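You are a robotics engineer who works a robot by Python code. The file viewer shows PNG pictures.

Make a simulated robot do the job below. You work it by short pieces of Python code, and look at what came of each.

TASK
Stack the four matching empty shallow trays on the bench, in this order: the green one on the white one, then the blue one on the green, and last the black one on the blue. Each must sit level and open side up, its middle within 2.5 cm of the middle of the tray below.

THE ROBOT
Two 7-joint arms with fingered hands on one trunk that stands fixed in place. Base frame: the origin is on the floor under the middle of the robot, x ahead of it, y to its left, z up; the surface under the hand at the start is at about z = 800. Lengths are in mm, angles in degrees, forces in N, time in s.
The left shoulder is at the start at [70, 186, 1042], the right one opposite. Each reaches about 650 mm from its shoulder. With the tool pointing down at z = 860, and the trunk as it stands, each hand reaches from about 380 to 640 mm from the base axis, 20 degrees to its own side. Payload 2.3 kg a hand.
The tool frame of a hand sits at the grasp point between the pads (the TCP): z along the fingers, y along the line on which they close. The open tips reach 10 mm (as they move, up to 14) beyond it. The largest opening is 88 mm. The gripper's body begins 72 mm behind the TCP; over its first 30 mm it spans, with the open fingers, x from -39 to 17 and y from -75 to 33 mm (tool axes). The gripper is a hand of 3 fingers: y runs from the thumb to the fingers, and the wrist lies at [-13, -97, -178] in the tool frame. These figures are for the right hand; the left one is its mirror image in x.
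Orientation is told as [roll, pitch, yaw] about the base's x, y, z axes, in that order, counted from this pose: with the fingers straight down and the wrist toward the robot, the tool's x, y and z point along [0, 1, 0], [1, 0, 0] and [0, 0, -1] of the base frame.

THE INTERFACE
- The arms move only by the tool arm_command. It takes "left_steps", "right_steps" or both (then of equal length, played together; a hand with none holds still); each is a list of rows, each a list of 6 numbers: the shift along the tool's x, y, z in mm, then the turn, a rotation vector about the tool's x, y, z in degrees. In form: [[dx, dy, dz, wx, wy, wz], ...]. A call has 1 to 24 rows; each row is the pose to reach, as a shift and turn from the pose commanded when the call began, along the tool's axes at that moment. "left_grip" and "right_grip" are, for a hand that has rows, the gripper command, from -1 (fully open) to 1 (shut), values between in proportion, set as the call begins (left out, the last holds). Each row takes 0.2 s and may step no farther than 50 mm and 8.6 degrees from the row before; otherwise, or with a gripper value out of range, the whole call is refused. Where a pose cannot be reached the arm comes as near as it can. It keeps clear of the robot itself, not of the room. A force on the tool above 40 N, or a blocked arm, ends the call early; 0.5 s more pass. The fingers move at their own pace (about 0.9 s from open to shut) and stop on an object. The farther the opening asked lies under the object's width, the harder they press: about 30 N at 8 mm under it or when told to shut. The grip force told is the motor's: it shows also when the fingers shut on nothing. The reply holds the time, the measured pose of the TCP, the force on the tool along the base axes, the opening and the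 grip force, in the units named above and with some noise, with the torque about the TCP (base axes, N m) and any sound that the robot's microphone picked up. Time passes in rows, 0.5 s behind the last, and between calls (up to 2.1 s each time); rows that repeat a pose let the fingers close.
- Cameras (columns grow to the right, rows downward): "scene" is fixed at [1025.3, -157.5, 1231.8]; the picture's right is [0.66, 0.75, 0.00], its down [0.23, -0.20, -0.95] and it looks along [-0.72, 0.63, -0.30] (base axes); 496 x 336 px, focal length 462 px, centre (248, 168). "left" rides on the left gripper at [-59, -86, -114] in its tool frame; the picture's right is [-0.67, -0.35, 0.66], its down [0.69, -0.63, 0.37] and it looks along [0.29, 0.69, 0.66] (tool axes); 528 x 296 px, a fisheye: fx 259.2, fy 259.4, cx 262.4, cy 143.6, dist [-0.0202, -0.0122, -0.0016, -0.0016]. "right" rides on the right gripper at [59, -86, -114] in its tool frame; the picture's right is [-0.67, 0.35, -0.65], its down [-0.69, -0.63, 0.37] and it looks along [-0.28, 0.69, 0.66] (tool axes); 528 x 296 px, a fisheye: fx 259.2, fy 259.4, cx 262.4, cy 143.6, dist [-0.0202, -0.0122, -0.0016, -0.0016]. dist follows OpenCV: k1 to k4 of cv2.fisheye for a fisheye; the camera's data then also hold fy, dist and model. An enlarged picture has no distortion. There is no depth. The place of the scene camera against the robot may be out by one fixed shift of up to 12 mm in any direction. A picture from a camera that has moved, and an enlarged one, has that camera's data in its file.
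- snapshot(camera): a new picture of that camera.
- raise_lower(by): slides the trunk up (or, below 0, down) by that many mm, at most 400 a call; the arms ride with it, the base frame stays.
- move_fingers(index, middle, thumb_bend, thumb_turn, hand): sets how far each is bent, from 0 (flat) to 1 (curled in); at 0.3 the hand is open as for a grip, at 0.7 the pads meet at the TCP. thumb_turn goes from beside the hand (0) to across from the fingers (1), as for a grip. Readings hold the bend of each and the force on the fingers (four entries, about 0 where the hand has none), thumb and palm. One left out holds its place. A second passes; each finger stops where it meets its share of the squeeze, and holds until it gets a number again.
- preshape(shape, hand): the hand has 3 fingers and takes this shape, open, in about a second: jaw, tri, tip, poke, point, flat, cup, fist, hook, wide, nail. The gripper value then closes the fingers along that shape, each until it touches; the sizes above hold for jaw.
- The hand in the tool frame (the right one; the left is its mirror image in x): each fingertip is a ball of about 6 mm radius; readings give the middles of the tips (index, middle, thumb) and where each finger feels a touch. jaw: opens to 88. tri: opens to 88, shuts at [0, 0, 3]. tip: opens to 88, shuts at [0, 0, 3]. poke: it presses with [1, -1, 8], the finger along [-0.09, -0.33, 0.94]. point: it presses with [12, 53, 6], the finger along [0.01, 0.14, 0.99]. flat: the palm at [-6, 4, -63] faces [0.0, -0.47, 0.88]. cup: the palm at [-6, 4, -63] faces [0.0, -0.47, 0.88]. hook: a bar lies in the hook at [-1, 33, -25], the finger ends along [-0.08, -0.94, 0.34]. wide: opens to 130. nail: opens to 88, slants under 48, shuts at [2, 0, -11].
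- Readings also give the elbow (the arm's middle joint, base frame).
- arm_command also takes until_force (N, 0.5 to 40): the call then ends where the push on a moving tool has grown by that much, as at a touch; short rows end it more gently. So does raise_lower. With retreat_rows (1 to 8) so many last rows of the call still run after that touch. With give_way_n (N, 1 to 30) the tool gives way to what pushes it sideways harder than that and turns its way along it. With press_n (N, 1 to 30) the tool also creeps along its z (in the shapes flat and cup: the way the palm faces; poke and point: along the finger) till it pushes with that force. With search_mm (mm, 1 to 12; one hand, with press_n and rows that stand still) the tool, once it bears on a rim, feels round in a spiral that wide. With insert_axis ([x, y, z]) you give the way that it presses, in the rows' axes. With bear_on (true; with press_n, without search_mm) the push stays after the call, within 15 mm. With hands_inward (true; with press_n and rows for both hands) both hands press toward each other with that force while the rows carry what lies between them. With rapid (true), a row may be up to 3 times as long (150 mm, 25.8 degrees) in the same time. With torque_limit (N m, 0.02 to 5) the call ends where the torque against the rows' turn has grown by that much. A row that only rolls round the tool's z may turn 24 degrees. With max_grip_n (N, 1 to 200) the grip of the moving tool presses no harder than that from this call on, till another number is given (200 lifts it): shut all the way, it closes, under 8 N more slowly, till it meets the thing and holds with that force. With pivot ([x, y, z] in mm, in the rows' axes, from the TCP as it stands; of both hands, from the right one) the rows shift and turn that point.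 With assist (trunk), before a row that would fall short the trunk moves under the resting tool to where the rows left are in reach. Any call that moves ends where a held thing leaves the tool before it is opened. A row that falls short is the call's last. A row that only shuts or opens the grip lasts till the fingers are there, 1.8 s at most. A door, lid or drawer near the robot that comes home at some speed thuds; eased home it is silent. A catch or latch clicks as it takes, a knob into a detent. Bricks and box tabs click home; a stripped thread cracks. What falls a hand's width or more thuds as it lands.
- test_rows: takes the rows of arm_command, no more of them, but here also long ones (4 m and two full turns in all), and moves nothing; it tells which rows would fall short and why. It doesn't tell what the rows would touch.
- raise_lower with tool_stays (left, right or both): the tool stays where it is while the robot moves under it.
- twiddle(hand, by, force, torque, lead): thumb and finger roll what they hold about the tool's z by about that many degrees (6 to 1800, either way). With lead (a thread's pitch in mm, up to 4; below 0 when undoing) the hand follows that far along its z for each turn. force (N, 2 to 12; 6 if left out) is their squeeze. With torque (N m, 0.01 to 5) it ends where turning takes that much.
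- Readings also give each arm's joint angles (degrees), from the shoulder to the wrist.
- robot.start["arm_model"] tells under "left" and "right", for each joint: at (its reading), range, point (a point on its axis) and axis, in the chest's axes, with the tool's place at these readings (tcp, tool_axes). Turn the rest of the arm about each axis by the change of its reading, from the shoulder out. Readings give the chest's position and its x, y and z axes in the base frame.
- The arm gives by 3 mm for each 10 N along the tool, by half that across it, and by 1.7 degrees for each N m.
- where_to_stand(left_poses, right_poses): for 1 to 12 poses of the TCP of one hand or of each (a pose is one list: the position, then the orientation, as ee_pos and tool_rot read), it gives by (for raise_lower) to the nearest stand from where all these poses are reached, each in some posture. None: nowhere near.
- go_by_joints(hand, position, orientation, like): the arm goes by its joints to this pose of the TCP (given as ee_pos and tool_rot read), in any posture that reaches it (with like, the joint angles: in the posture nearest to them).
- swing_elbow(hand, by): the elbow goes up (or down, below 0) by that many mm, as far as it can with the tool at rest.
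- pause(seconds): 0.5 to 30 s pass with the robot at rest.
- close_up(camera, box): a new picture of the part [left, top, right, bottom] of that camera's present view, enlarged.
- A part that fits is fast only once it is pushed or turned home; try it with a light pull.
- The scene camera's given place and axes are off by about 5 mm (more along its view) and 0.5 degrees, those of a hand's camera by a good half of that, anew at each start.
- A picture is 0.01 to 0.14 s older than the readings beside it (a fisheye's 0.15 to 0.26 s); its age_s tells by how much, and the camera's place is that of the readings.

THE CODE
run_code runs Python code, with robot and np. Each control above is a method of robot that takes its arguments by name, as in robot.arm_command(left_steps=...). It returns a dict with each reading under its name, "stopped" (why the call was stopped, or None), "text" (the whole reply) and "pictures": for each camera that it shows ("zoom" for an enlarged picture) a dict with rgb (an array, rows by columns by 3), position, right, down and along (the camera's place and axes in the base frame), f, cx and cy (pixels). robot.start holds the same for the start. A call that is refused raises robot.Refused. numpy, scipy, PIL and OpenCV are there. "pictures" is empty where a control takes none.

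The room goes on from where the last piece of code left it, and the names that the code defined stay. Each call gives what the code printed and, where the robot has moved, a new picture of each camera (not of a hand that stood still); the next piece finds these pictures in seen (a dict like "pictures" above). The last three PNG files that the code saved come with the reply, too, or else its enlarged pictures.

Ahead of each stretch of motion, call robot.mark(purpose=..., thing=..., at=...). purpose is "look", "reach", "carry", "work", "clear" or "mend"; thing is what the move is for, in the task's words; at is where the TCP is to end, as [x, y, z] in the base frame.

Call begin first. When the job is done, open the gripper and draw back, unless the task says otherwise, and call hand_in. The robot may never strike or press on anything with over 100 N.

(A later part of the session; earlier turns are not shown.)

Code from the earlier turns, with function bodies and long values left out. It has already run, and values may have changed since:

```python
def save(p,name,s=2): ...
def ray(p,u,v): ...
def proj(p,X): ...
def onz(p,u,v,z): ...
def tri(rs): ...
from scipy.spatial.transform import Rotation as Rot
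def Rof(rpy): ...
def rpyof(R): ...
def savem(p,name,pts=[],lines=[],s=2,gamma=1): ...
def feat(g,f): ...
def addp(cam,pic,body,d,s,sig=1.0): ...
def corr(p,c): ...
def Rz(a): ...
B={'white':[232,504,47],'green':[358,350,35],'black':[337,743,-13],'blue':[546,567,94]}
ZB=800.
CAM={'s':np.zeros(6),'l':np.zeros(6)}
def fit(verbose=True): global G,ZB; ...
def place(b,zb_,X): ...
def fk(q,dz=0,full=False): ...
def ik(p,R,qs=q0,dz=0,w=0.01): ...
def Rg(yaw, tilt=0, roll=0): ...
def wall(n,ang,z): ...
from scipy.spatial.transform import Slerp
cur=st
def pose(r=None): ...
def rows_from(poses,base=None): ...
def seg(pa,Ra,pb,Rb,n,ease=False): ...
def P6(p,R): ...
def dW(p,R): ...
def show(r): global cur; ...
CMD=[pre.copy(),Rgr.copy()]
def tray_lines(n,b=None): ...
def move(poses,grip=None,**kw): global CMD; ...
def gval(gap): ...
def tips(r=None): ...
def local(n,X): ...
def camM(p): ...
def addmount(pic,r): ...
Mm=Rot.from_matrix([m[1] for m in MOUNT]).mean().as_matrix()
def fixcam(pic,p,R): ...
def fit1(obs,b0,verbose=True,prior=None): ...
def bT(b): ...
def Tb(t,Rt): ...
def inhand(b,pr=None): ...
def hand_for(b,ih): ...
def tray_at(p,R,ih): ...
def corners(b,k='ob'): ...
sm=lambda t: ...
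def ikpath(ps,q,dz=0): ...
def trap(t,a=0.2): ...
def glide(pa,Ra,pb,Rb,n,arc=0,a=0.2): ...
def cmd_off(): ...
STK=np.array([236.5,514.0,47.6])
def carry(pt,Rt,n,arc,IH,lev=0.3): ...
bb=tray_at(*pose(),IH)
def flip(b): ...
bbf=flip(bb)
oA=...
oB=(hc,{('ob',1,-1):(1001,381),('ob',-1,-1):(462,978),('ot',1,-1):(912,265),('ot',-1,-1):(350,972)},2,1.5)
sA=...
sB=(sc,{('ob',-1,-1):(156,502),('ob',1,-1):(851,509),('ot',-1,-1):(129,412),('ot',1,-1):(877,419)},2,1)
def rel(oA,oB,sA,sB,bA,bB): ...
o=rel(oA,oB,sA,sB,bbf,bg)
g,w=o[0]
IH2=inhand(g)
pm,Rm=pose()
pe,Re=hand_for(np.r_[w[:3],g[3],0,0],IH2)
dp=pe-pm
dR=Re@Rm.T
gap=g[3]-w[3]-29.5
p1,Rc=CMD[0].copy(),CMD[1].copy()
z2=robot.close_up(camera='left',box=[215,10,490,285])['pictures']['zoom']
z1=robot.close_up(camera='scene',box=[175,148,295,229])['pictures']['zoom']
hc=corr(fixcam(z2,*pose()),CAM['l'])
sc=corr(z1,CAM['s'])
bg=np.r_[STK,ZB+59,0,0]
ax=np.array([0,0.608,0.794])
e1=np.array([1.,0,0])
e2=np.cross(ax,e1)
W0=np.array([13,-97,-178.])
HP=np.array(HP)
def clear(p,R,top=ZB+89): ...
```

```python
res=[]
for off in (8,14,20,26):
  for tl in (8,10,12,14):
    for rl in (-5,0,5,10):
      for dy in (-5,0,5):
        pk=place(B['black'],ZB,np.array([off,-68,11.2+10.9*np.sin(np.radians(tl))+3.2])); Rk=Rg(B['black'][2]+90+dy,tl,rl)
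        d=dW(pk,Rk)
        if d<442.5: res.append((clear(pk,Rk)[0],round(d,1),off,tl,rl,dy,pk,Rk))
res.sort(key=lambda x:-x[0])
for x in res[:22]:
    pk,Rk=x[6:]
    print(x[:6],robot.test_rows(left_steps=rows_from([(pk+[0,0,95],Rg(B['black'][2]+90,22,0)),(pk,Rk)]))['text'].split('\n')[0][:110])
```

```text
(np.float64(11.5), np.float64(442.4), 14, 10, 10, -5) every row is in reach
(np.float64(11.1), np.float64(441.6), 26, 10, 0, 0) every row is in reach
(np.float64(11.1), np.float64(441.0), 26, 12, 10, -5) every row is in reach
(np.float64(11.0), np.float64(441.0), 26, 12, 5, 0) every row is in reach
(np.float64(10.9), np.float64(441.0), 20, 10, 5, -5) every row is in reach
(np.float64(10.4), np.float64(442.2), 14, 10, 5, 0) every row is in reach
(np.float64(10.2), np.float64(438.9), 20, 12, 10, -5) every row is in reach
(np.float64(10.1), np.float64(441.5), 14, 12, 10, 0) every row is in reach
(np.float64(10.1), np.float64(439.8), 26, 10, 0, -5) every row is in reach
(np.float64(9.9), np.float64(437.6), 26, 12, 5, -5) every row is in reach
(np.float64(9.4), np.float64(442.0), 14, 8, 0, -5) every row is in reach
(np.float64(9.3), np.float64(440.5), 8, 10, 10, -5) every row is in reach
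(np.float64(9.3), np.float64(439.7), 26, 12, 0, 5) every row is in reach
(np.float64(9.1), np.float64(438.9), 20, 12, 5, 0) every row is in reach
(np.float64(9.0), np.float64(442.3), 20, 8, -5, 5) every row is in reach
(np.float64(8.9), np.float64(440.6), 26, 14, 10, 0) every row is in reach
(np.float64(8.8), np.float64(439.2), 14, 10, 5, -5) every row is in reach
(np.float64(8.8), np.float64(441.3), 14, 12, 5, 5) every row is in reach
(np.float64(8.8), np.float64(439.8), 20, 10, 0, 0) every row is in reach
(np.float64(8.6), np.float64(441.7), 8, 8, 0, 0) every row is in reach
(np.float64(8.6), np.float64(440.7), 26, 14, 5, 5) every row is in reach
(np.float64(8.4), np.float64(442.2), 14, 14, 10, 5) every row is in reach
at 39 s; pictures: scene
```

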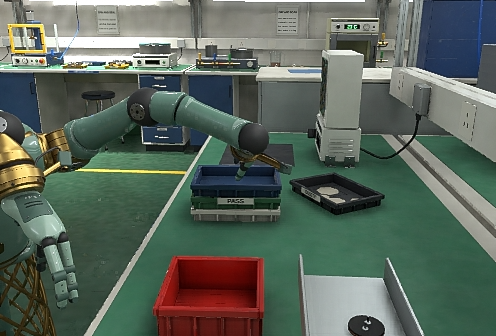

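```python
HP=np.vstack([HP,[[x,y,9] for x in (-11,15) for y in (14,28)]])
CMD[0]=CMD[0]+cmd_off()
pk=place(B['black'],ZB,np.array([14,-68,16.5])); Rk=Rg(B['black'][2]+90-2,11,7); print(pk,dW(pk,Rk),clear(pk,Rk))
hov=pk+[0,0,42]; Rh=Rg(B['black'][2]+90-2,13,7)
p0,Ra=CMD; n=14; sl=Slerp([0,1],Rot.from_matrix([Ra,Rh])); ps=[]
for i in range(1,n+1):
    t=i/n; a=trap(min(1,t/0.93),0.2)
    p=p0+(hov-p0)*a; p[2]=p0[2]+(hov[2]-p0[2])*sm((t-0.55)/0.45)
    R=sl(min(1,trap(t,0.15))).as_matrix()
    # keep the fingers tilted forward till the hand sinks
    ex=8*np.sin(np.pi*t**2)
    R=R@Rot.from_rotvec([-np.radians(ex),0,0]).as_matrix()
    ps.append((p,R))
for (p,R),(q,e) in zip(ps,ikpath(ps,np.array(cur['left_joint angles']),-68)): print(p,rpyof(R),round(dW(p,R)),clear(p,R),q.round(),round(e,1))
t=robot.test_rows(left_steps=rows_from(ps+[(pk+[0,0,20],Rk),(pk,Rk)]))['text'];print(t)
```

```text
[336.  682.5 819.3] 439.7593304519777 (np.float64(9.1), 326)
[293.3 479.1 924.7] [ 17.1 -27.7 133. ] 416 (np.float64(12.9), 445) [ 124.   22.  -20.   48.  -53. -107.  100.] 0.0
[295.7 490.6 924.7] [ 17.1 -27.  129. ] 413 (np.float64(11.3), 445) [ 126.   23.  -21.   50.  -55. -102.   99.] 0.0
[299.6 509.1 924.7] [ 16.9 -26.1 123.5] 410 (np.float64(11.5), 445) [128.  24. -21.  53. -58. -96.  97.] 0.0
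[303.8 529.  924.7] [ 16.6 -25.4 118. ] 407 (np.float64(11.7), 445) [130.  25. -22.  54. -61. -90.  94.] 0.0
[307.9 548.8 924.7] [ 16.1 -25.  112.5] 404 (np.float64(11.9), 445) [132.  27. -22.  56. -64. -84.  92.] 0.0
[312.1 568.7 924.7] [ 15.5 -24.7 107. ] 402 (np.float64(12.1), 445) [134.  29. -23.  58. -67. -77.  90.] 0.0
[316.3 588.6 924.7] [ 14.8 -24.6 101.6] 400 (np.float64(13.8), 445) [136.  31. -24.  59. -71. -70.  89.] 0.0
[320.5 608.5 924.2] [ 13.9 -24.5  96.3] 399 (np.float64(17.7), 451) [138.  33. -26.  59. -74. -63.  86.] 0.0
[324.6 628.4 917.7] [ 12.9 -24.2  91.1] 401 (np.float64(21.9), 451) [139.  37. -26.  59. -77. -56.  84.] 0.0
[328.8 648.3 905.5] [ 11.6 -23.4  86.1] 406 (np.float64(25.9), 449) [139.  41. -26.  56. -79. -49.  81.] 0.0
[332.7 666.9 890.7] [ 10.3 -21.9  81.3] 414 (np.float64(30.4), 449) [137.  47. -24.  51. -79. -42.  75.] 0.0
[335.1 678.5 876.4] [  8.8 -19.5  76.7] 421 (np.float64(32.1), 448) [137.  52. -20.  46. -78. -37.  66.] 0.0
[336.  682.5 865.5] [  7.6 -16.4  73.5] 427 (np.float64(33.3), 448) [135.  57. -13.  41. -73. -37.  54.] 0.0
[336.  682.5 861.3] [  7.2 -12.9  72.7] 434 (np.float64(34.7), 448) [128.  59.  -3.  31. -66. -41.  41.] 0.1
every row is in reach
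left fingertips at the last pose, as now bent (base frame): [[348.0, 704.0, 819.0], [334.0, 707.0, 822.0], [329.0, 660.0, 813.0]]
at 39 s; pictures: scene
```

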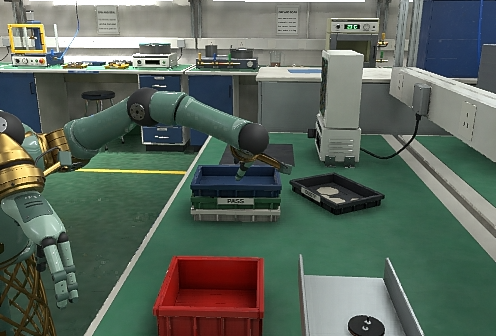

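```python
ps=[(p+[0,0,7*np.sin(np.pi*((i+1)/len(ps))**0.6)],R) for i,(p,R) in enumerate(ps)]
robot.mark(purpose='reach',thing='black tray',at=list(map(float,pk)))
r=move(ps,gval(28))
z2=robot.close_up(camera='left',box=[180,20,450,290])['pictures']['zoom']
z1=robot.close_up(camera='scene',box=[225,110,395,225])['pictures']['zoom']
hc=corr(fixcam(z2,*pose()),CAM['l']); sc=corr(z1,CAM['s']); p,R=pose()
savem(hc,'c.png',lines=tray_lines('black'));savem(sc,'a.png',lines=tray_lines('black')+tray_lines('blue',bg),pts=list(p+HP[288:336:2]@R.T)+list(p+HP[432:452]@R.T),s=3)
```

```text
t 42.7 stop None
  ee_pos [336.8, 683.0, 862.1]
  tool_rot [7.4, -12.8, 72.6]
  wrist_force [0.1, -0.5, 0.8]
  torque [-0.01, -0.01, -0.01]
  finger_gap 29.6
  gripper_force 0.0
  bend [0.57, 0.57, 0.56, 1.0]
  finger forces [0.0, 0.0, 0.0, 0.1, 0.1, 0.0]
  fingertips [[-4.6, 19.9, 3.3], [8.9, 19.3, 3.0], [0.2, -20.7, 1.9]]
  joint angles [133.9, 58.6, -8.3, 36.3, -68.3, -40.5, 44.1]
  elbow [171.3, 382.1, 1036.1]
  | left joints allow a turn about the tool's z of: [20.0, -10.0]
  | chest position: [4.3, 3.7, 971.1]
at 43 s; pictures: scene, left, c.png, a.png
```

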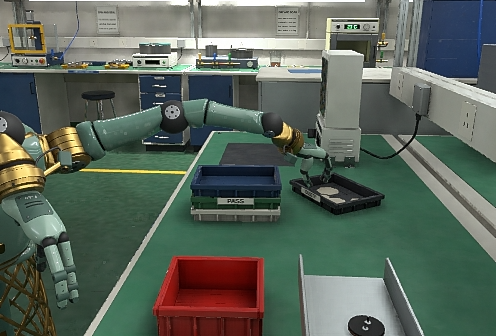

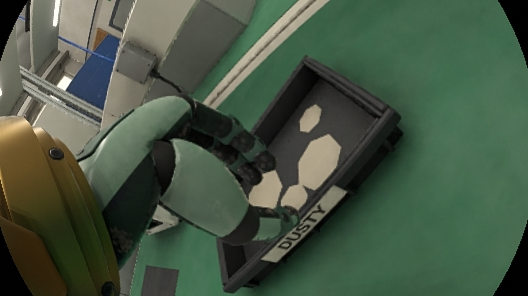

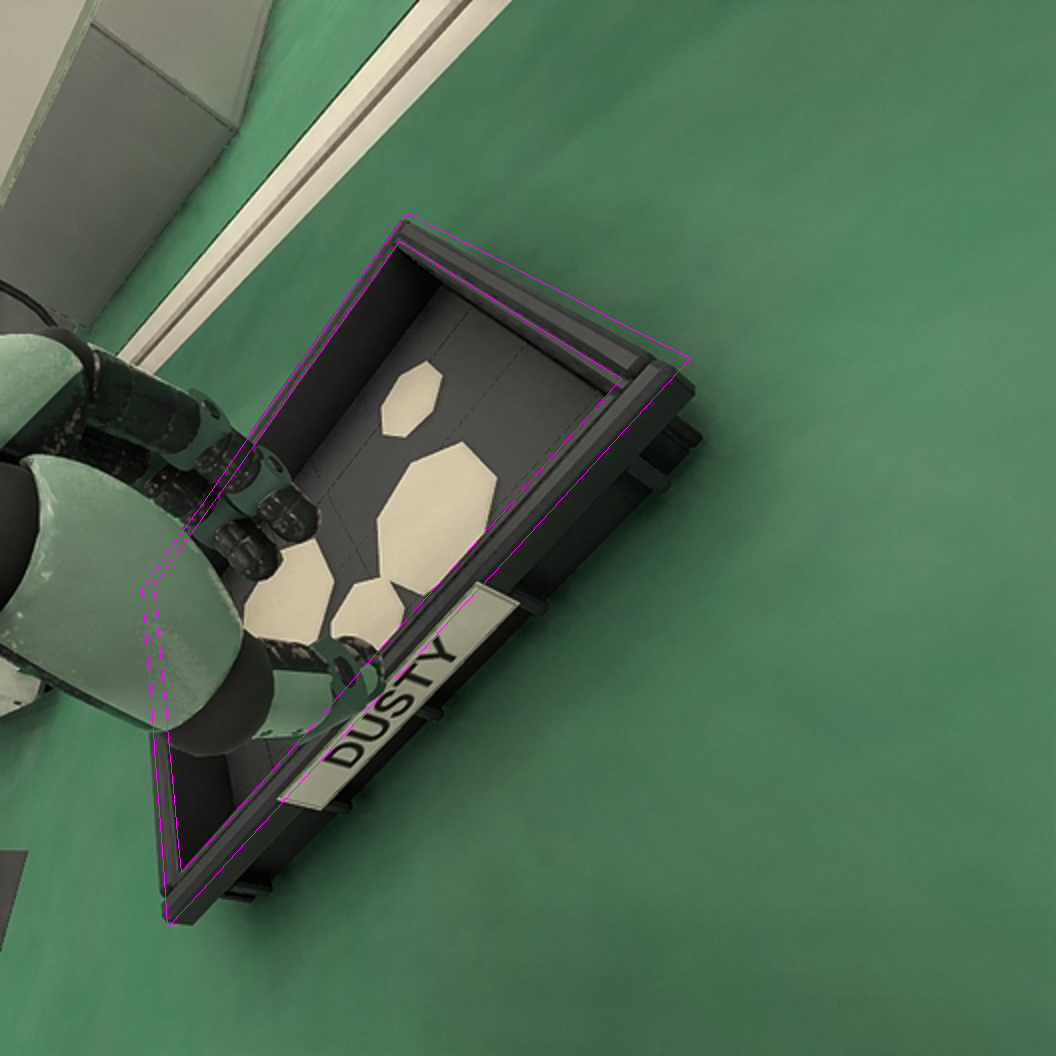

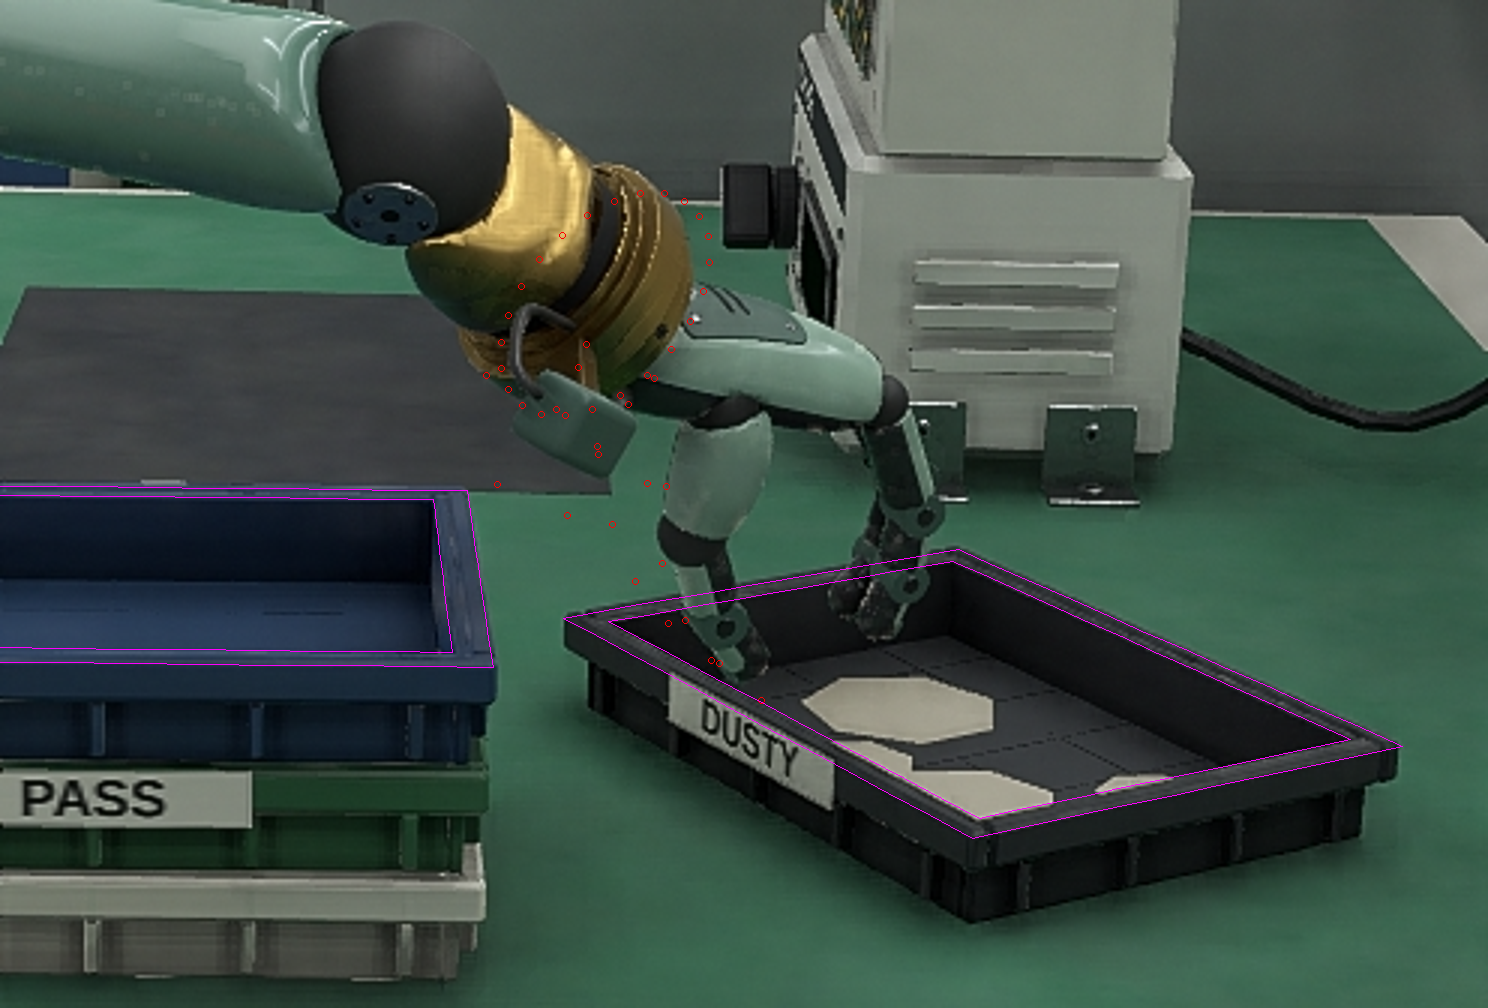

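```python
ok=(hc,{('it',1,1):(396,247),('if',1,1):(441,284),('it',1,-1):(615,392),('ot',1,1):(403,220),('ob',1,-1):(702,440),('ob',-1,-1):(250,902),('it',-1,-1):(179,874),('ot',-1,-1):(164,920)},2,1.5)
bk0=np.r_[B['black'][:3],ZB,0,0]
b1=fit1([ok],bk0,True,np.array([20,20,5,20,.2,.2])); print(bk0,b1,pose()[0]-CMD[0])
pk=place(np.r_[b1[:3],(b1[3]+ZB)/2,0,0],ZB,np.array([15,-68,16.3])); Rk=Rg(b1[2]+90-2,11.5,7); print(pk,dW(pk,Rk),clear(pk,Rk))
p0,Ra=CMD; sl=Slerp([0,1],Rot.from_matrix([Ra,Rk]))
ps=[(np.r_[p0[:2]+(pk-p0)[:2]*a,p0[2]+(pk-p0)[2]*b],sl(b).as_matrix()) for a,b in [(0.6,0.2),(1,0.45),(1,0.7),(1,0.9),(1,1)]]
t=robot.test_rows(left_steps=rows_from(ps))['text'];print(t)
if 'every row' in t and np.abs(b1-bk0).max()<7:
    r=move(ps,until_force=4); B['black']=b1[:3]; print(local('black',tips()))
    z2=robot.close_up(camera='left',box=[180,20,450,290])['pictures']['zoom']
    z1=robot.close_up(camera='scene',box=[235,125,385,227])['pictures']['zoom']
    hc=corr(fixcam(z2,*pose()),CAM['l']); sc=corr(z1,CAM['s'])
    savem(hc,'c.png',lines=tray_lines('black',b1));savem(sc,'a.png',lines=tray_lines('blue',bg),s=3)
```

```text
('it', 1, 1) [0.1 0.5]
    ('if', 1, 1) [ 0.6 -0.6]
    ('it', 1, -1) [-2.8 -0.5]
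    ('ot', 1, 1) [ 0.3 -0. ]
    ('ob', 1, -1) [0.8 0.5]
    ('ob', -1, -1) [0.6 0.7]
    ('it', -1, -1) [-0.3 -1.2]
    ('ot', -1, -1) [0.4 2.6]
[338.4 751.9 -13.7 802.8   0.    0. ] [336.1 754.6 -13.9 801.6   0.    0. ] [0.8 0.5 0.8]
[334.2 684.9 818.5] 439.36447411863287 (np.float64(8.1), 326)
every row is in reach
left fingertips at the last pose, as now bent (base frame): [[345.0, 703.0, 819.0], [332.0, 707.0, 821.0], [329.0, 667.0, 813.0]]
t 44.9 stop None
  ee_pos [333.9, 686.4, 817.7]
  tool_rot [7.4, -11.5, 72.6]
  wrist_force [-0.6, 0.5, -0.4]
  torque [-0.02, -0.01, 0.0]
  finger_gap 29.6
  gripper_force 0.0
  bend [0.57, 0.57, 0.56, 1.0]
  finger forces [0.0, 0.0, 0.0, 0.1, 0.0, 0.0]
  fingertips [[-4.6, 19.9, 3.3], [8.9, 19.3, 3.0], [0.2, -20.7, 1.9]]
  joint angles [122.4, 60.6, -3.8, 33.4, -64.6, -36.4, 44.6]
  elbow [175.5, 384.7, 1012.1]
  | left joints allow a turn about the tool's z of: [20.0, -10.0]
  | chest position: [4.4, 3.9, 971.1]
[[ 19.7 -46.7  15.1]
 [  6.3 -46.9  17. ]
 [ 12.7 -86.5   9. ]]
at 45 s; pictures: scene, left, c.png, a.png
```

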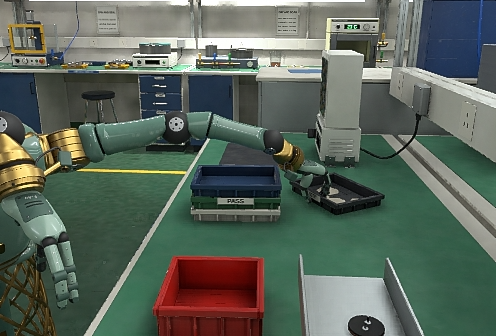

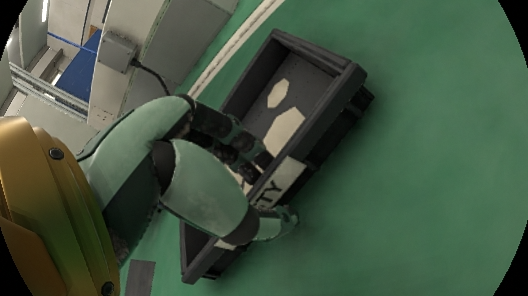

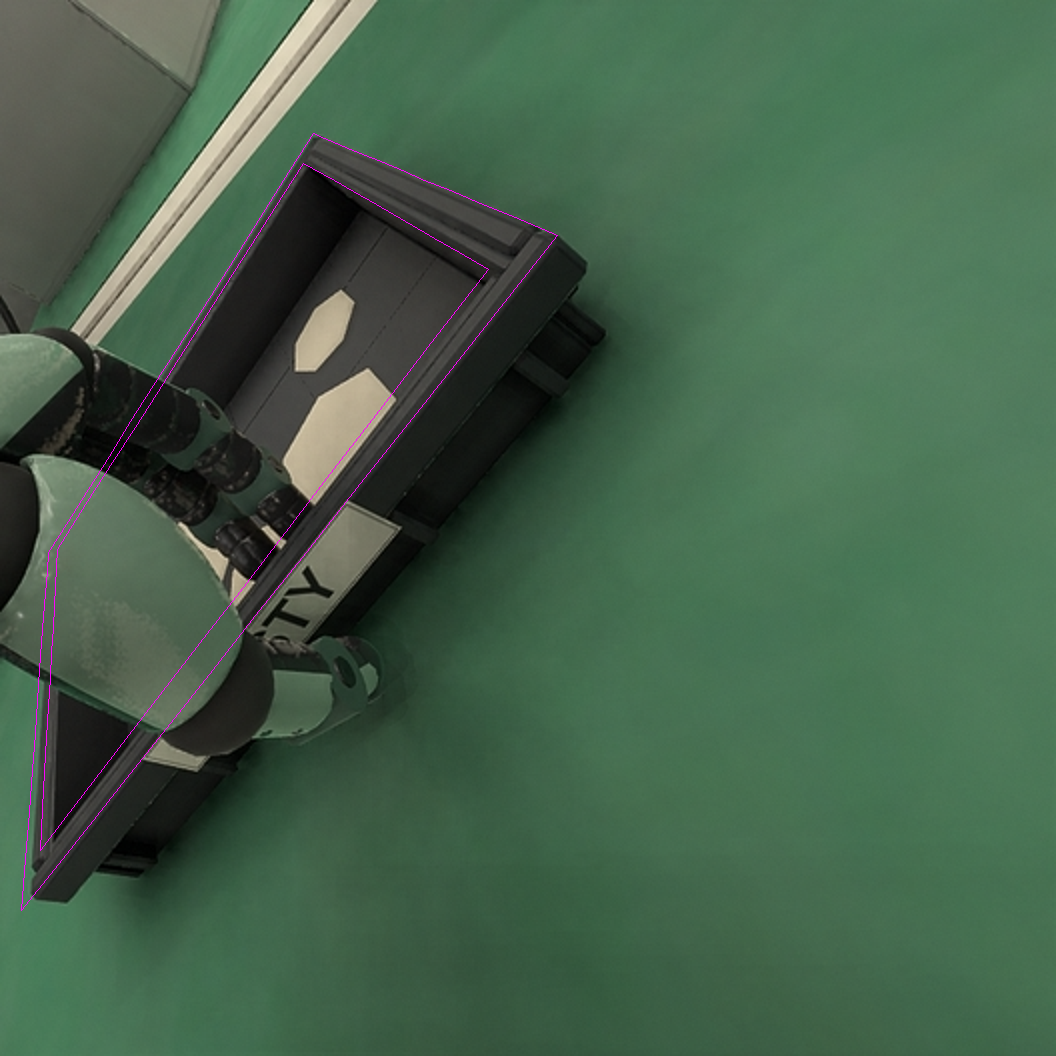

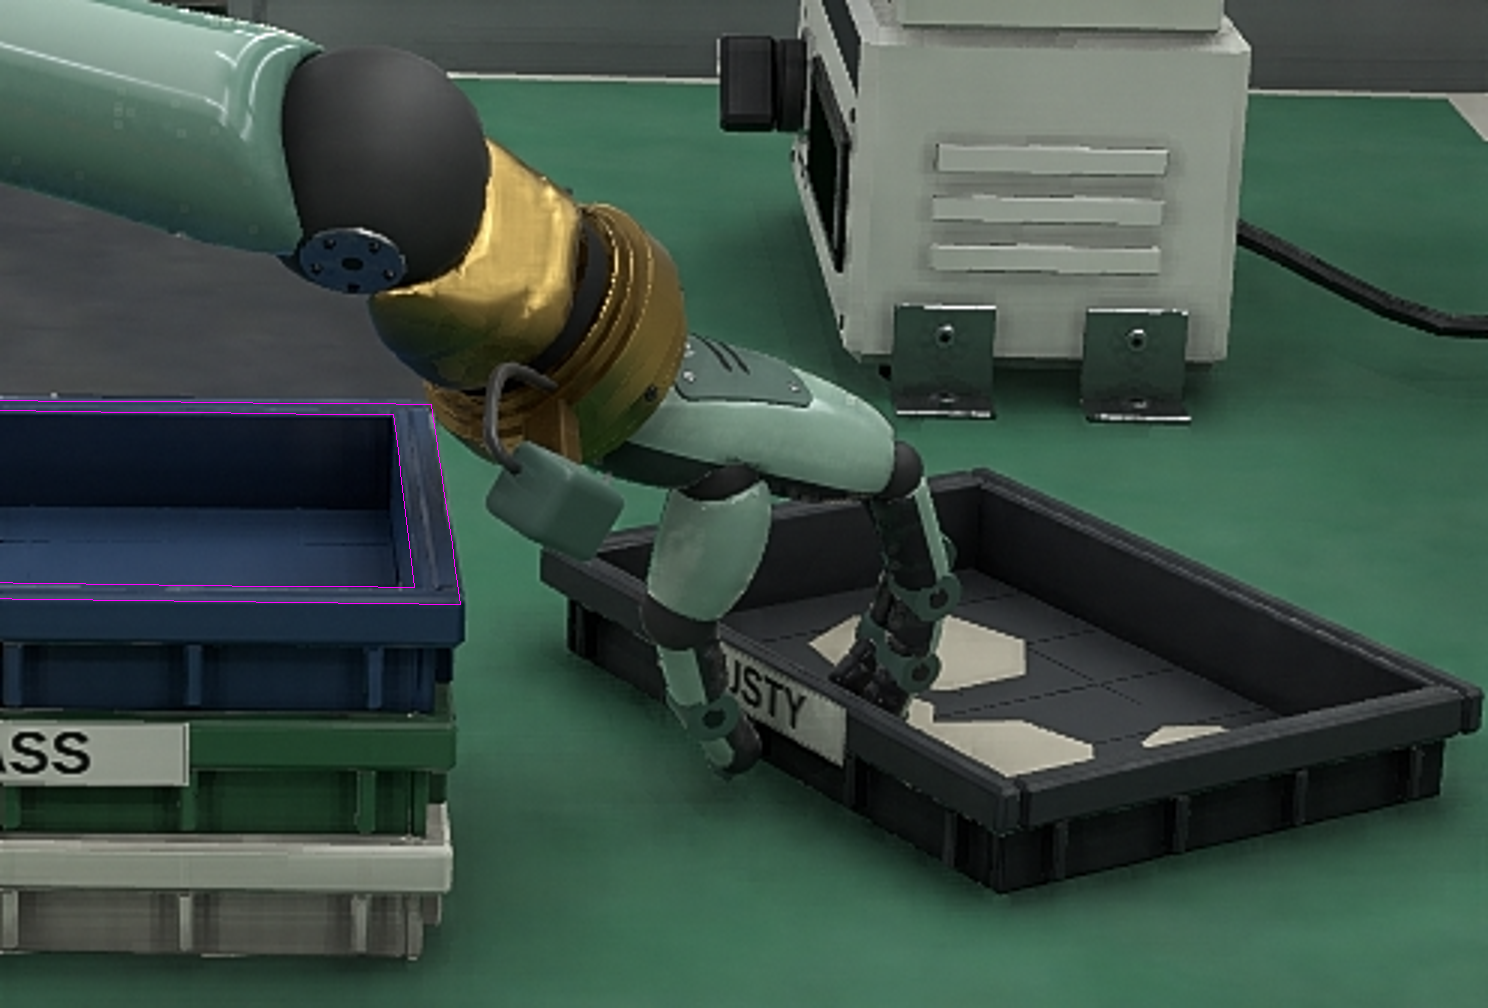

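```python
p1=CMD[0]+[0,0,0.3]; Rk=CMD[1].copy(); yk=b1[2]+90-2
r=move([(p1,Rk)]*5,1.0)
ff=r['left_finger forces']
up=[(p1+[0,0,z],Rg(yk,11.5+15*a,7)) for z,a in [(3,0),(11,0.05),(25,0.25),(43,0.5),(62,0.72),(80,0.88),(94,0.97),(102,1)]]
print([clear(*x)[0] for x in up]); t=robot.test_rows(left_steps=rows_from(up))['text'];print(t)
IHk=inhand(np.r_[b1[:4],0,0],(p1+[0,0,-3],Rg(yk,26.5,7)))
pt,Rt=hand_for(np.r_[STK,ZB+88.5+13,0,0],IHk)
if r['stopped'] is None and ff[4]>5 and r['left_finger_gap']>0.5 and 'every row' in t:
    robot.mark(purpose='carry',thing='black tray',at=list(map(float,pt)))
    r=move(up)
z2=robot.close_up(camera='left',box=[150,20,420,290])['pictures']['zoom']
z1=robot.close_up(camera='scene',box=[275,115,405,203])['pictures']['zoom']
hc=corr(fixcam(z2,*pose()),CAM['l']); sc=corr(z1,CAM['s']); bb=tray_at(*pose(),IHk); print(bb)
savem(hc,'c.png',gamma=0.7);savem(sc,'a.png',gamma=0.7)
```

```text
t 47.6 stop None
  ee_pos [335.4, 685.9, 818.5]
  tool_rot [7.2, -11.6, 72.5]
  wrist_force [0.3, -0.3, 0.6]
  torque [0.26, -0.01, -0.04]
  finger_gap 2.1
  gripper_force 30.2
  bend [0.71, 0.71, 0.66, 1.0]
  finger forces [18.3, 10.2, 0.0, 0.1, 28.7, 0.1]
  fingertips [[-5.4, 3.3, 2.3], [8.3, 3.5, 1.9], [-1.9, -8.0, 0.8]]
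  joint angles [121.5, 60.7, -2.7, 32.1, -63.8, -36.6, 43.3]
  elbow [176.6, 387.9, 1007.5]
  | left_mean force: [-0.33, 0.09, 1.4]
  | left_touch: [[-5.3, 1.1, 1.7], [7.5, -0.7, 1.8], [-0.5, -8.0, -5.1]]
  | right_mean force: [-0.07, 0.02, 0.02]
  | left joints allow a turn about the tool's z of: [20.0, -10.0]
  | chest position: [3.3, 3.1, 971.5]
[np.float64(10.2), np.float64(15.0), np.float64(18.9), np.float64(25.5), np.float64(33.2), np.float64(41.1), np.float64(47.4), np.float64(51.9)]
every row is in reach
left fingertips at the last pose, as now bent (base frame): [[341.0, 688.0, 919.0], [329.0, 691.0, 922.0], [335.0, 678.0, 916.0]]
t 50.3 stop None
  ee_pos [335.4, 686.4, 918.9]
  tool_rot [7.7, -26.2, 70.7]
  wrist_force [0.7, 0.6, -1.8]
  torque [-0.08, 0.04, 0.05]
  finger_gap 1.2
  gripper_force 29.9
  bend [0.71, 0.71, 0.66, 1.0]
  finger forces [19.5, 9.3, 0.1, 0.0, 30.8, 0.0]
  fingertips [[-5.4, 3.3, 2.3], [8.5, 3.5, 3.1], [-1.8, -7.3, 1.0]]
  joint angles [152.0, 46.8, -35.0, 59.2, -86.9, -26.9, 74.9]
  elbow [158.6, 363.4, 1092.6]
  | left_touch: [[-5.7, 0.4, 1.0], [8.4, 0.8, 2.4], [-1.2, -5.0, -1.2]]
  | left joints allow a turn about the tool's z of: [10.0, -40.0]
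  | chest position: [4.6, 4.4, 970.3]
[337.2 756.  -13.9 904.6  -0.1  -0.1]
at 50 s; pictures: scene, left, c.png, a.png
```

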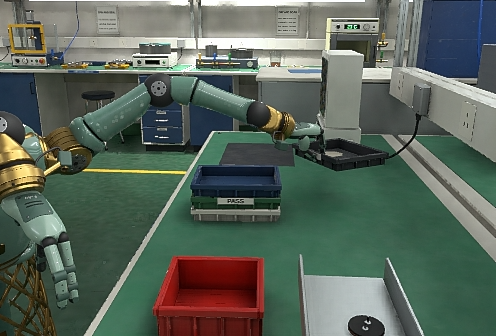

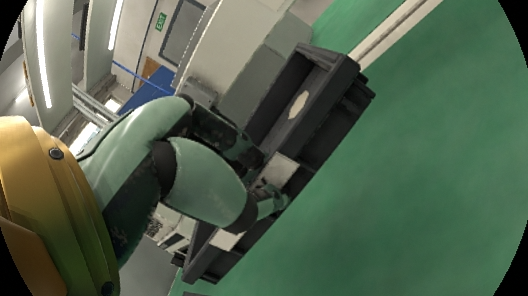

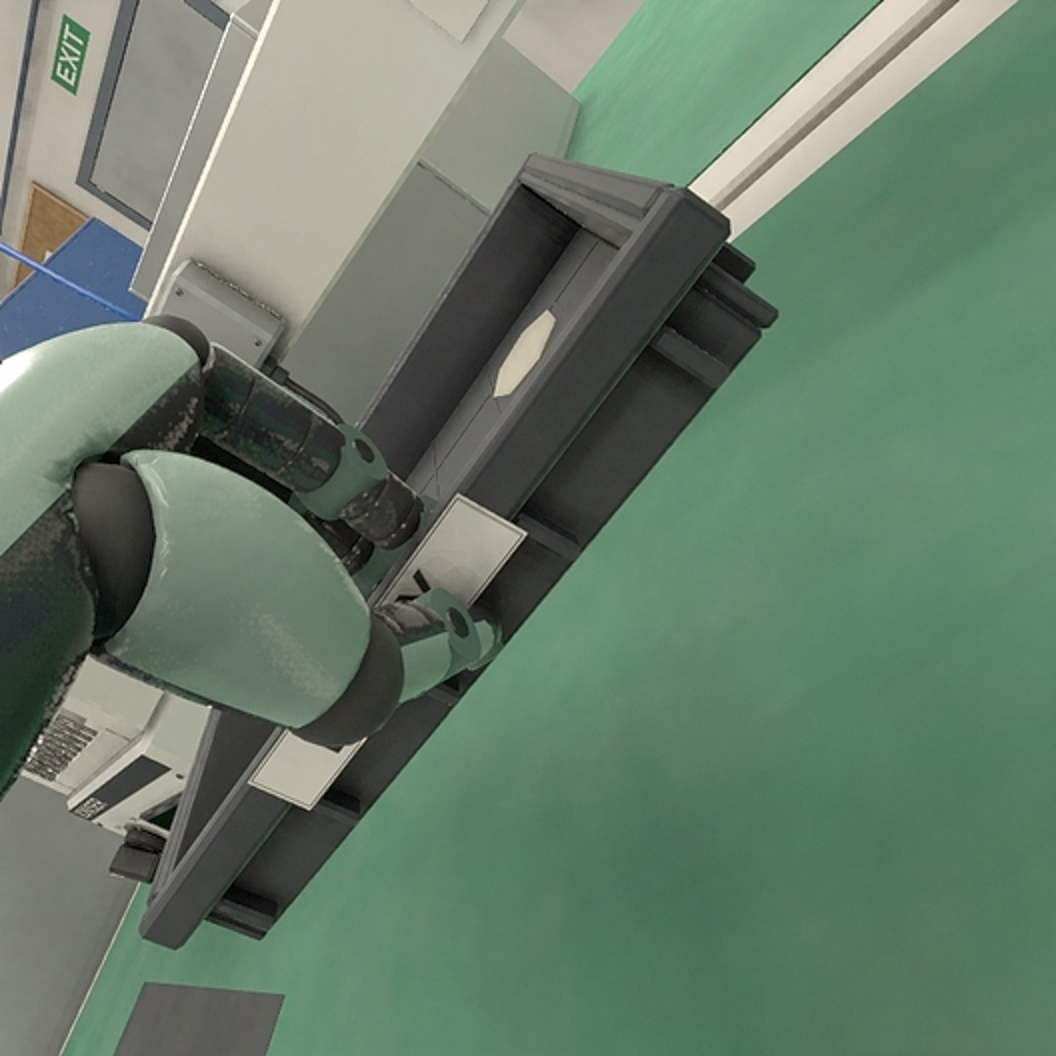

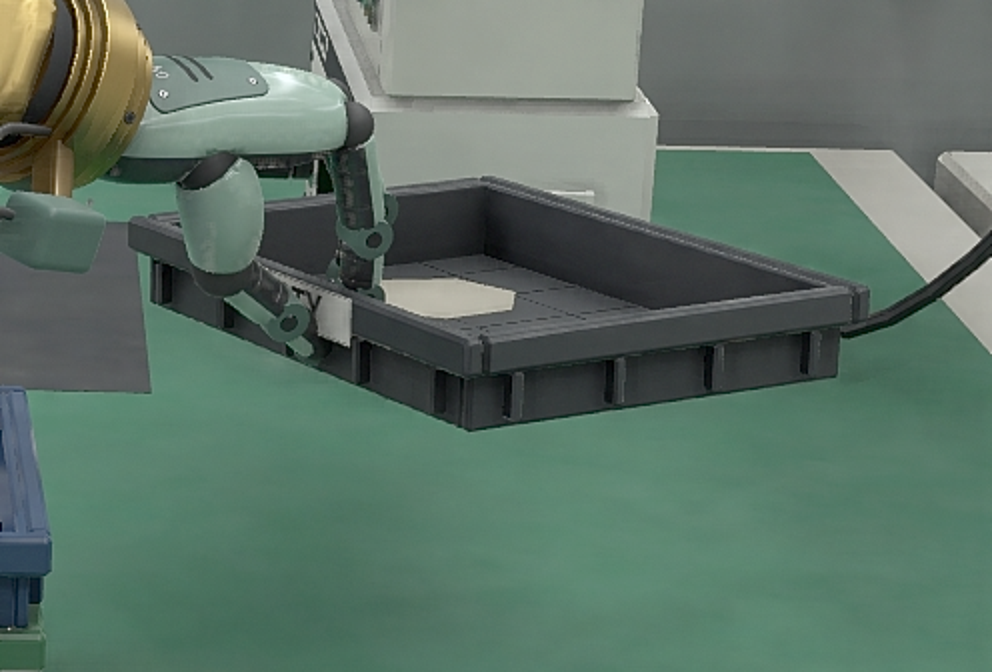

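```python
ohk={('it',1,1):(522,184),('if',1,1):(583,226),('ot',1,1):(531,153),('ot',1,-1):(685,187),('ob',1,-1):(777,316),('ob',-1,-1):(260,939),('ot',-1,-1):(139,932)}
osk={('ot',-1,-1):(127,220),('it',-1,1):(485,190),('if',-1,1):(485,254),('ob',-1,-1):(150,301),('ob',1,-1):(468,431),('ob',1,1):(837,375),('ot',1,1):(871,287)}
print(fit1([(hc,ohk,2,1.5)],bb,False),fit1([(sc,osk,2,1)],bb,False))
bh=fit1([(hc,ohk,2,1.5),(sc,osk,2,1)],bb,False); print(bh)
IH=inhand(bh)
pt,Rt=hand_for(np.r_[236.3,515,47.6,ZB+88.5+13,0,0],IH);print(pt,rpyof(Rt),dW(pt,Rt))
ps=carry(pt,Rt,14,16,IH)
lo=[]
for p,R in ps:
    b=tray_at(p,R,IH); lo.append(corners(b)[:,2].min()); print(p,b,round(lo[-1]),clear(p,R)[0])
t=robot.test_rows(left_steps=rows_from(ps+[(pt+[0,0,-16],Rt)]))['text'];print(t)
if 'every row' in t and min(lo)>902 and abs(bh[4:]).max()<6:
    r=move(ps)
    z2=robot.close_up(camera='left',box=[170,20,440,290])['pictures']['zoom']
    z1=robot.close_up(camera='scene',box=[170,137,300,225])['pictures']['zoom']
    hc=corr(fixcam(z2,*pose()),CAM['l']); sc=corr(z1,CAM['s']); bb=tray_at(*pose(),IH); print(bb)
    savem(hc,'c.png',gamma=0.7);savem(sc,'a.png',gamma=0.7)
```

```text
[342.3 753.8 -17.2 903.2  -0.2  -2.6] [342.6 748.3 -17.  906.8   0.   -2.8]
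[340.9 751.2 -17.1 905.2   0.   -2.6]
[292.9 482.8 917.4] [ 10.6 -26.  134.1] 401.0485705140369
[333.4 680.9 926.6] [337.4 745.8 -15.9 913.1   0.1  -2.1] 910 53.6
[330.9 668.8 930.3] [330.4 733.8 -12.  916.9   0.1  -1.3] 915 50.7
[327.5 651.8 932.9] [320.6 716.5  -6.6 919.7   0.   -0.5] 919 42.9
[324.  634.8 934.6] [310.9 698.6  -1.1 921.4   0.   -0. ] 921 35.8
[320.5 617.8 935.4] [301.4 680.1   4.3 922.2   0.    0. ] 922 28.9
[317.  600.9 935.4] [292.1 661.    9.8 922.2   0.    0. ] 922 27.4
[313.6 583.9 934.7] [283.  641.4  15.2 921.5   0.    0. ] 922 22.5
[310.1 566.9 933.3] [274.2 621.2  20.7 920.2   0.    0. ] 920 21.1
[306.6 549.9 931.4] [265.8 600.6  26.1 918.3   0.    0. ] 918 19.2
[303.1 532.9 929.1] [257.7 579.5  31.5 915.9   0.    0. ] 916 16.8
[299.7 515.9 926.3] [250.  558.   37.  913.2   0.    0. ] 913 14.1
[296.2 499.  923.4] [242.8 536.2  42.4 910.2   0.    0. ] 910 11.2
[293.7 486.8 920.4] [237.9 520.3  46.3 907.2   0.    0. ] 907 8.7
[292.9 482.8 917.4] [236.3 515.   47.6 904.3   0.    0. ] 904 7.2
every row is in reach
left fingertips at the last pose, as now bent (base frame): [[293.0, 489.0, 899.0], [283.0, 479.0, 902.0], [298.0, 479.0, 897.0]]
t 54.3 stop None
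  ee_pos [293.2, 484.3, 916.5]
  tool_rot [10.7, -25.9, 134.0]
  wrist_force [0.2, -1.3, -1.0]
  torque [-0.04, -0.08, -0.03]
  finger_gap 0.7
  gripper_force 30.2
  bend [0.71, 0.71, 0.66, 1.0]
  finger forces [18.6, 10.3, 0.0, 0.1, 31.5, 0.0]
  fingertips [[-5.4, 3.3, 2.3], [8.5, 3.5, 3.1], [0.2, -7.3, 1.0]]
  joint angles [131.6, 19.3, -24.0, 62.1, -50.9, -97.0, 109.4]
  elbow [244.7, 268.4, 1100.2]
  | left_touch: [[-5.5, 0.2, 2.4], [9.2, 1.2, 1.2], [-0.6, -5.2, 0.2]]
  | left joints allow a turn about the tool's z of: [180.0, -20.0]
  | chest position: [3.5, 3.2, 972.2]
[236.7 516.5  47.5 903.2  -0.1   0.1]
at 54 s; pictures: scene, left, c.png, a.png
```

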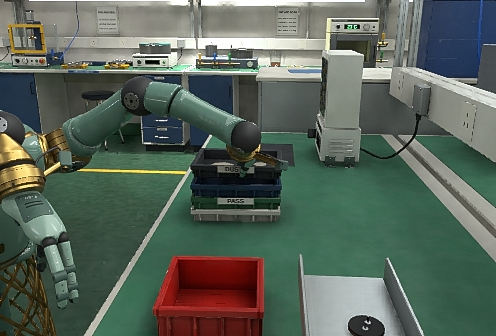

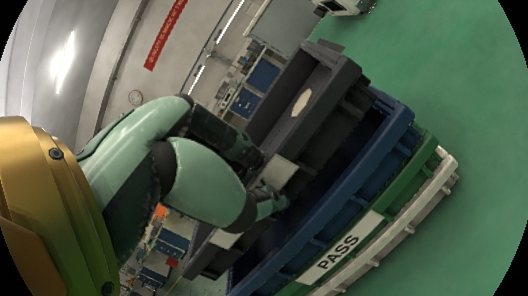

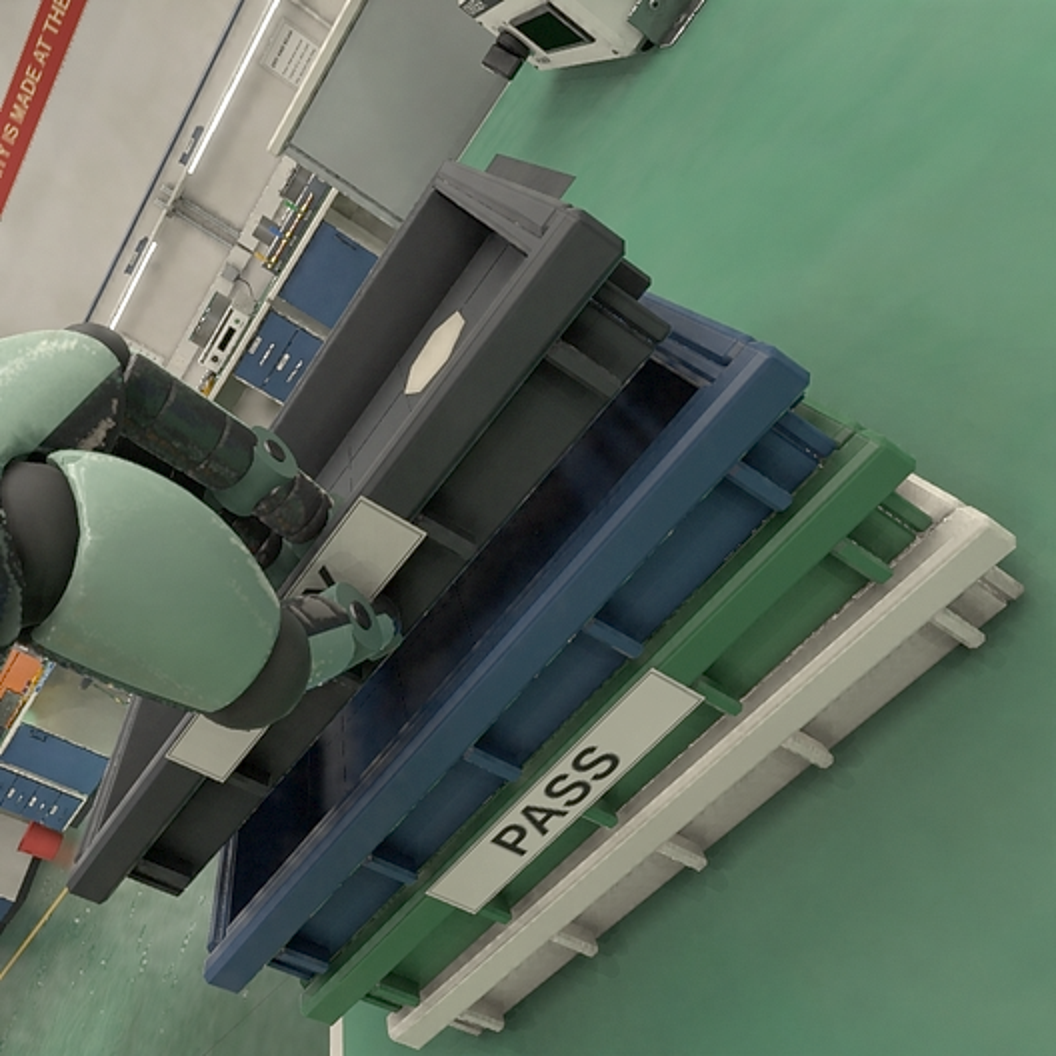

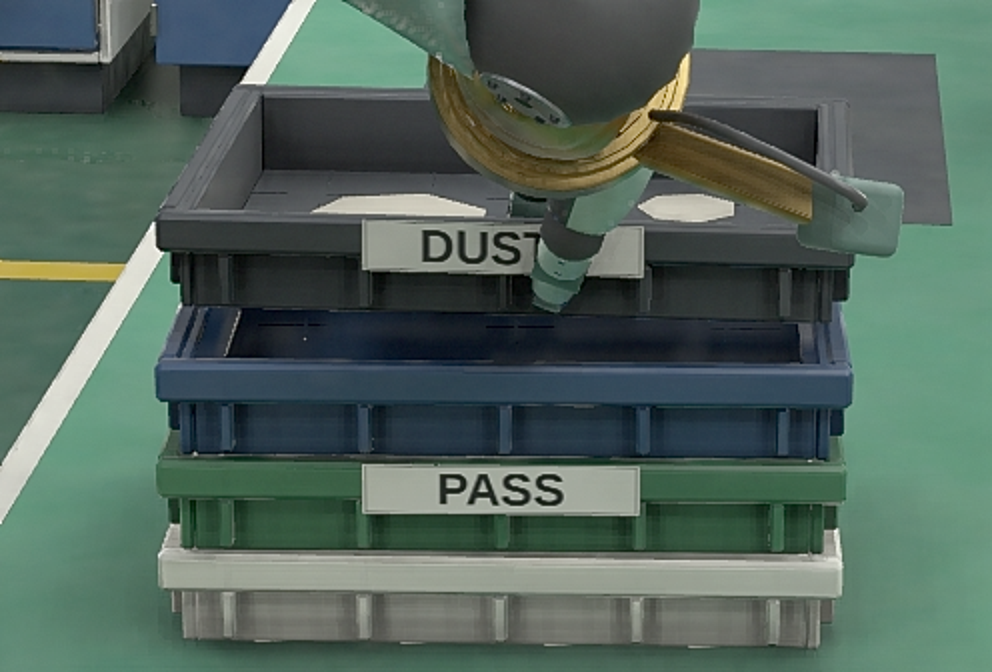

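```python
oA=(hc,{('it',1,1):(437,191),('if',1,1):(494,232),('ot',1,1):(447,162),('ot',1,-1):(579,207),('ob',1,-1):(669,328),('ob',-1,-1):(178,895),('ot',-1,-1):(66,889)},2,1.5)
oB=(hc,{('ob',1,-1):(838,447),('ob',-1,-1):(313,983),('ot',1,-1):(772,345),('ot',-1,-1):(203,978)},2,1.5)
sA=(sc,{('ob',-1,-1):(181,305),('ob',1,-1):(831,323),('ot',-1,-1):(156,215),('it',-1,1):(262,96),('if',-1,1):(264,170),('it',1,1):(818,107),('ot',1,1):(849,100),('ot',-1,1):(234,87)},2,1)
sB=(sc,{('ob',-1,-1):(180,452),('ob',1,-1):(829,461),('ot',-1,-1):(155,367),('ot',1,-1):(853,373)},2,1)
o=rel(oA,oB,sA,sB,bb,bg)
for nm,d,z in [('green',{('ob',1,-1):(930,521),('ob',-1,-1):(403,1012),('ot',1,-1):(877,431),('ot',-1,-1):(303,1009)},29.5),('white',{('ob',1,-1):(1023,592),('ob',-1,-1):(478,1035),('ot',1,-1):(980,510),('ot',-1,-1):(388,1036)},0)]:
    print(nm,fit1([(hc,d,2,1.5)],np.r_[STK,ZB+z,0,0],False,np.array([20,20,5,20,.2,.2])))
```

```text
hand [235.7 520.8  45.4 900.6  -1.1   0.2] [237.4 515.1  48.1 859.8  -0.   -0. ] rel [ 3.1  5.1 40.8] -2.69
scene [239.  515.8  45.4 904.3  -0.6   0.2] [240.3 511.3  47.4 863.   -0.    0. ] rel [ 2.5  4.  41.3] -2.03
both [234.5 520.4  45.7 901.9  -0.5   0.5] [238.4 514.3  47.4 861.7  -0.   -0. ] rel [ 1.8  7.  40.2] -1.61
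green [234.8 515.7  48.4 829.   -0.   -0. ]
white [235.1 516.1  47.3 800.8  -0.   -0. ]
at 54 s; pictures: none, as the robot has not moved
```

```python
g,w=o[0]; g=g.copy(); g[4]=-0.8
IH2=inhand(g); pm,Rm=pose()
pe,Re=hand_for(np.r_[236.6,515.4,47.7,g[3],0,0],IH2)
dp=pe-pm; dR=Re@Rm.T; print(dp,Rot.from_matrix(dR).as_rotvec(degrees=True))
p1=CMD[0]+dp; Rc=dR@CMD[1]
gap=g[3]-w[3]-29.5
r=move([(p1+[0,0,-z],Rc) for z in (2,5.5,gap-3,gap-1,gap+0.5,gap+2,gap+3.5,gap+5)],until_force=3)
z2=robot.close_up(camera='left',box=[170,20,440,290])['pictures']['zoom']
z1=robot.close_up(camera='scene',box=[170,137,300,225])['pictures']['zoom']
savem(z2,'c.png',gamma=0.7);savem(z1,'a.png',gamma=0.7); print(tray_at(*pose(),IH2),w)
```

```text
[ 2.5 -3.3 -0.9] [0.7 0.4 2.3]
t 56.2 stop stopped in row 7 (left hand): the force on the tool changed by as much as was asked; the commanded pose now lies on the row's line, as far along as the tool got
  ee_pos [295.7, 480.9, 905.5]
  tool_rot [10.5, -27.0, 136.2]
  wrist_force [0.9, 0.4, -1.0]
  torque [-0.06, -0.05, -0.02]
  finger_gap 0.7
  gripper_force 29.5
  bend [0.71, 0.71, 0.66, 1.0]
  finger forces [18.5, 12.0, 0.1, 0.1, 32.9, 0.0]
  fingertips [[-5.4, 3.3, 2.3], [10.3, 4.0, 2.9], [0.2, -7.3, 1.0]]
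  joint angles [127.6, 19.3, -23.5, 59.2, -49.1, -98.7, 111.3]
  elbow [252.4, 269.7, 1086.8]
  | left_touch: [[-4.6, 0.4, 1.6], [9.5, 0.6, 2.8], [0.2, -5.0, 0.1]]
  | left joints allow a turn about the tool's z of: [180.0, -20.0]
  | chest position: [3.5, 3.0, 972.2]
  | stopped in row 7 (left hand): the force on the tool changed by as much as was asked; the commanded pose now lies on the row's line, as far along as the tool got
[236.7 515.5  47.5 890.8   0.3   0. ] [237.4 515.1  48.1 859.8  -0.   -0. ]
at 56 s; pictures: scene, left, c.png, a.png
```

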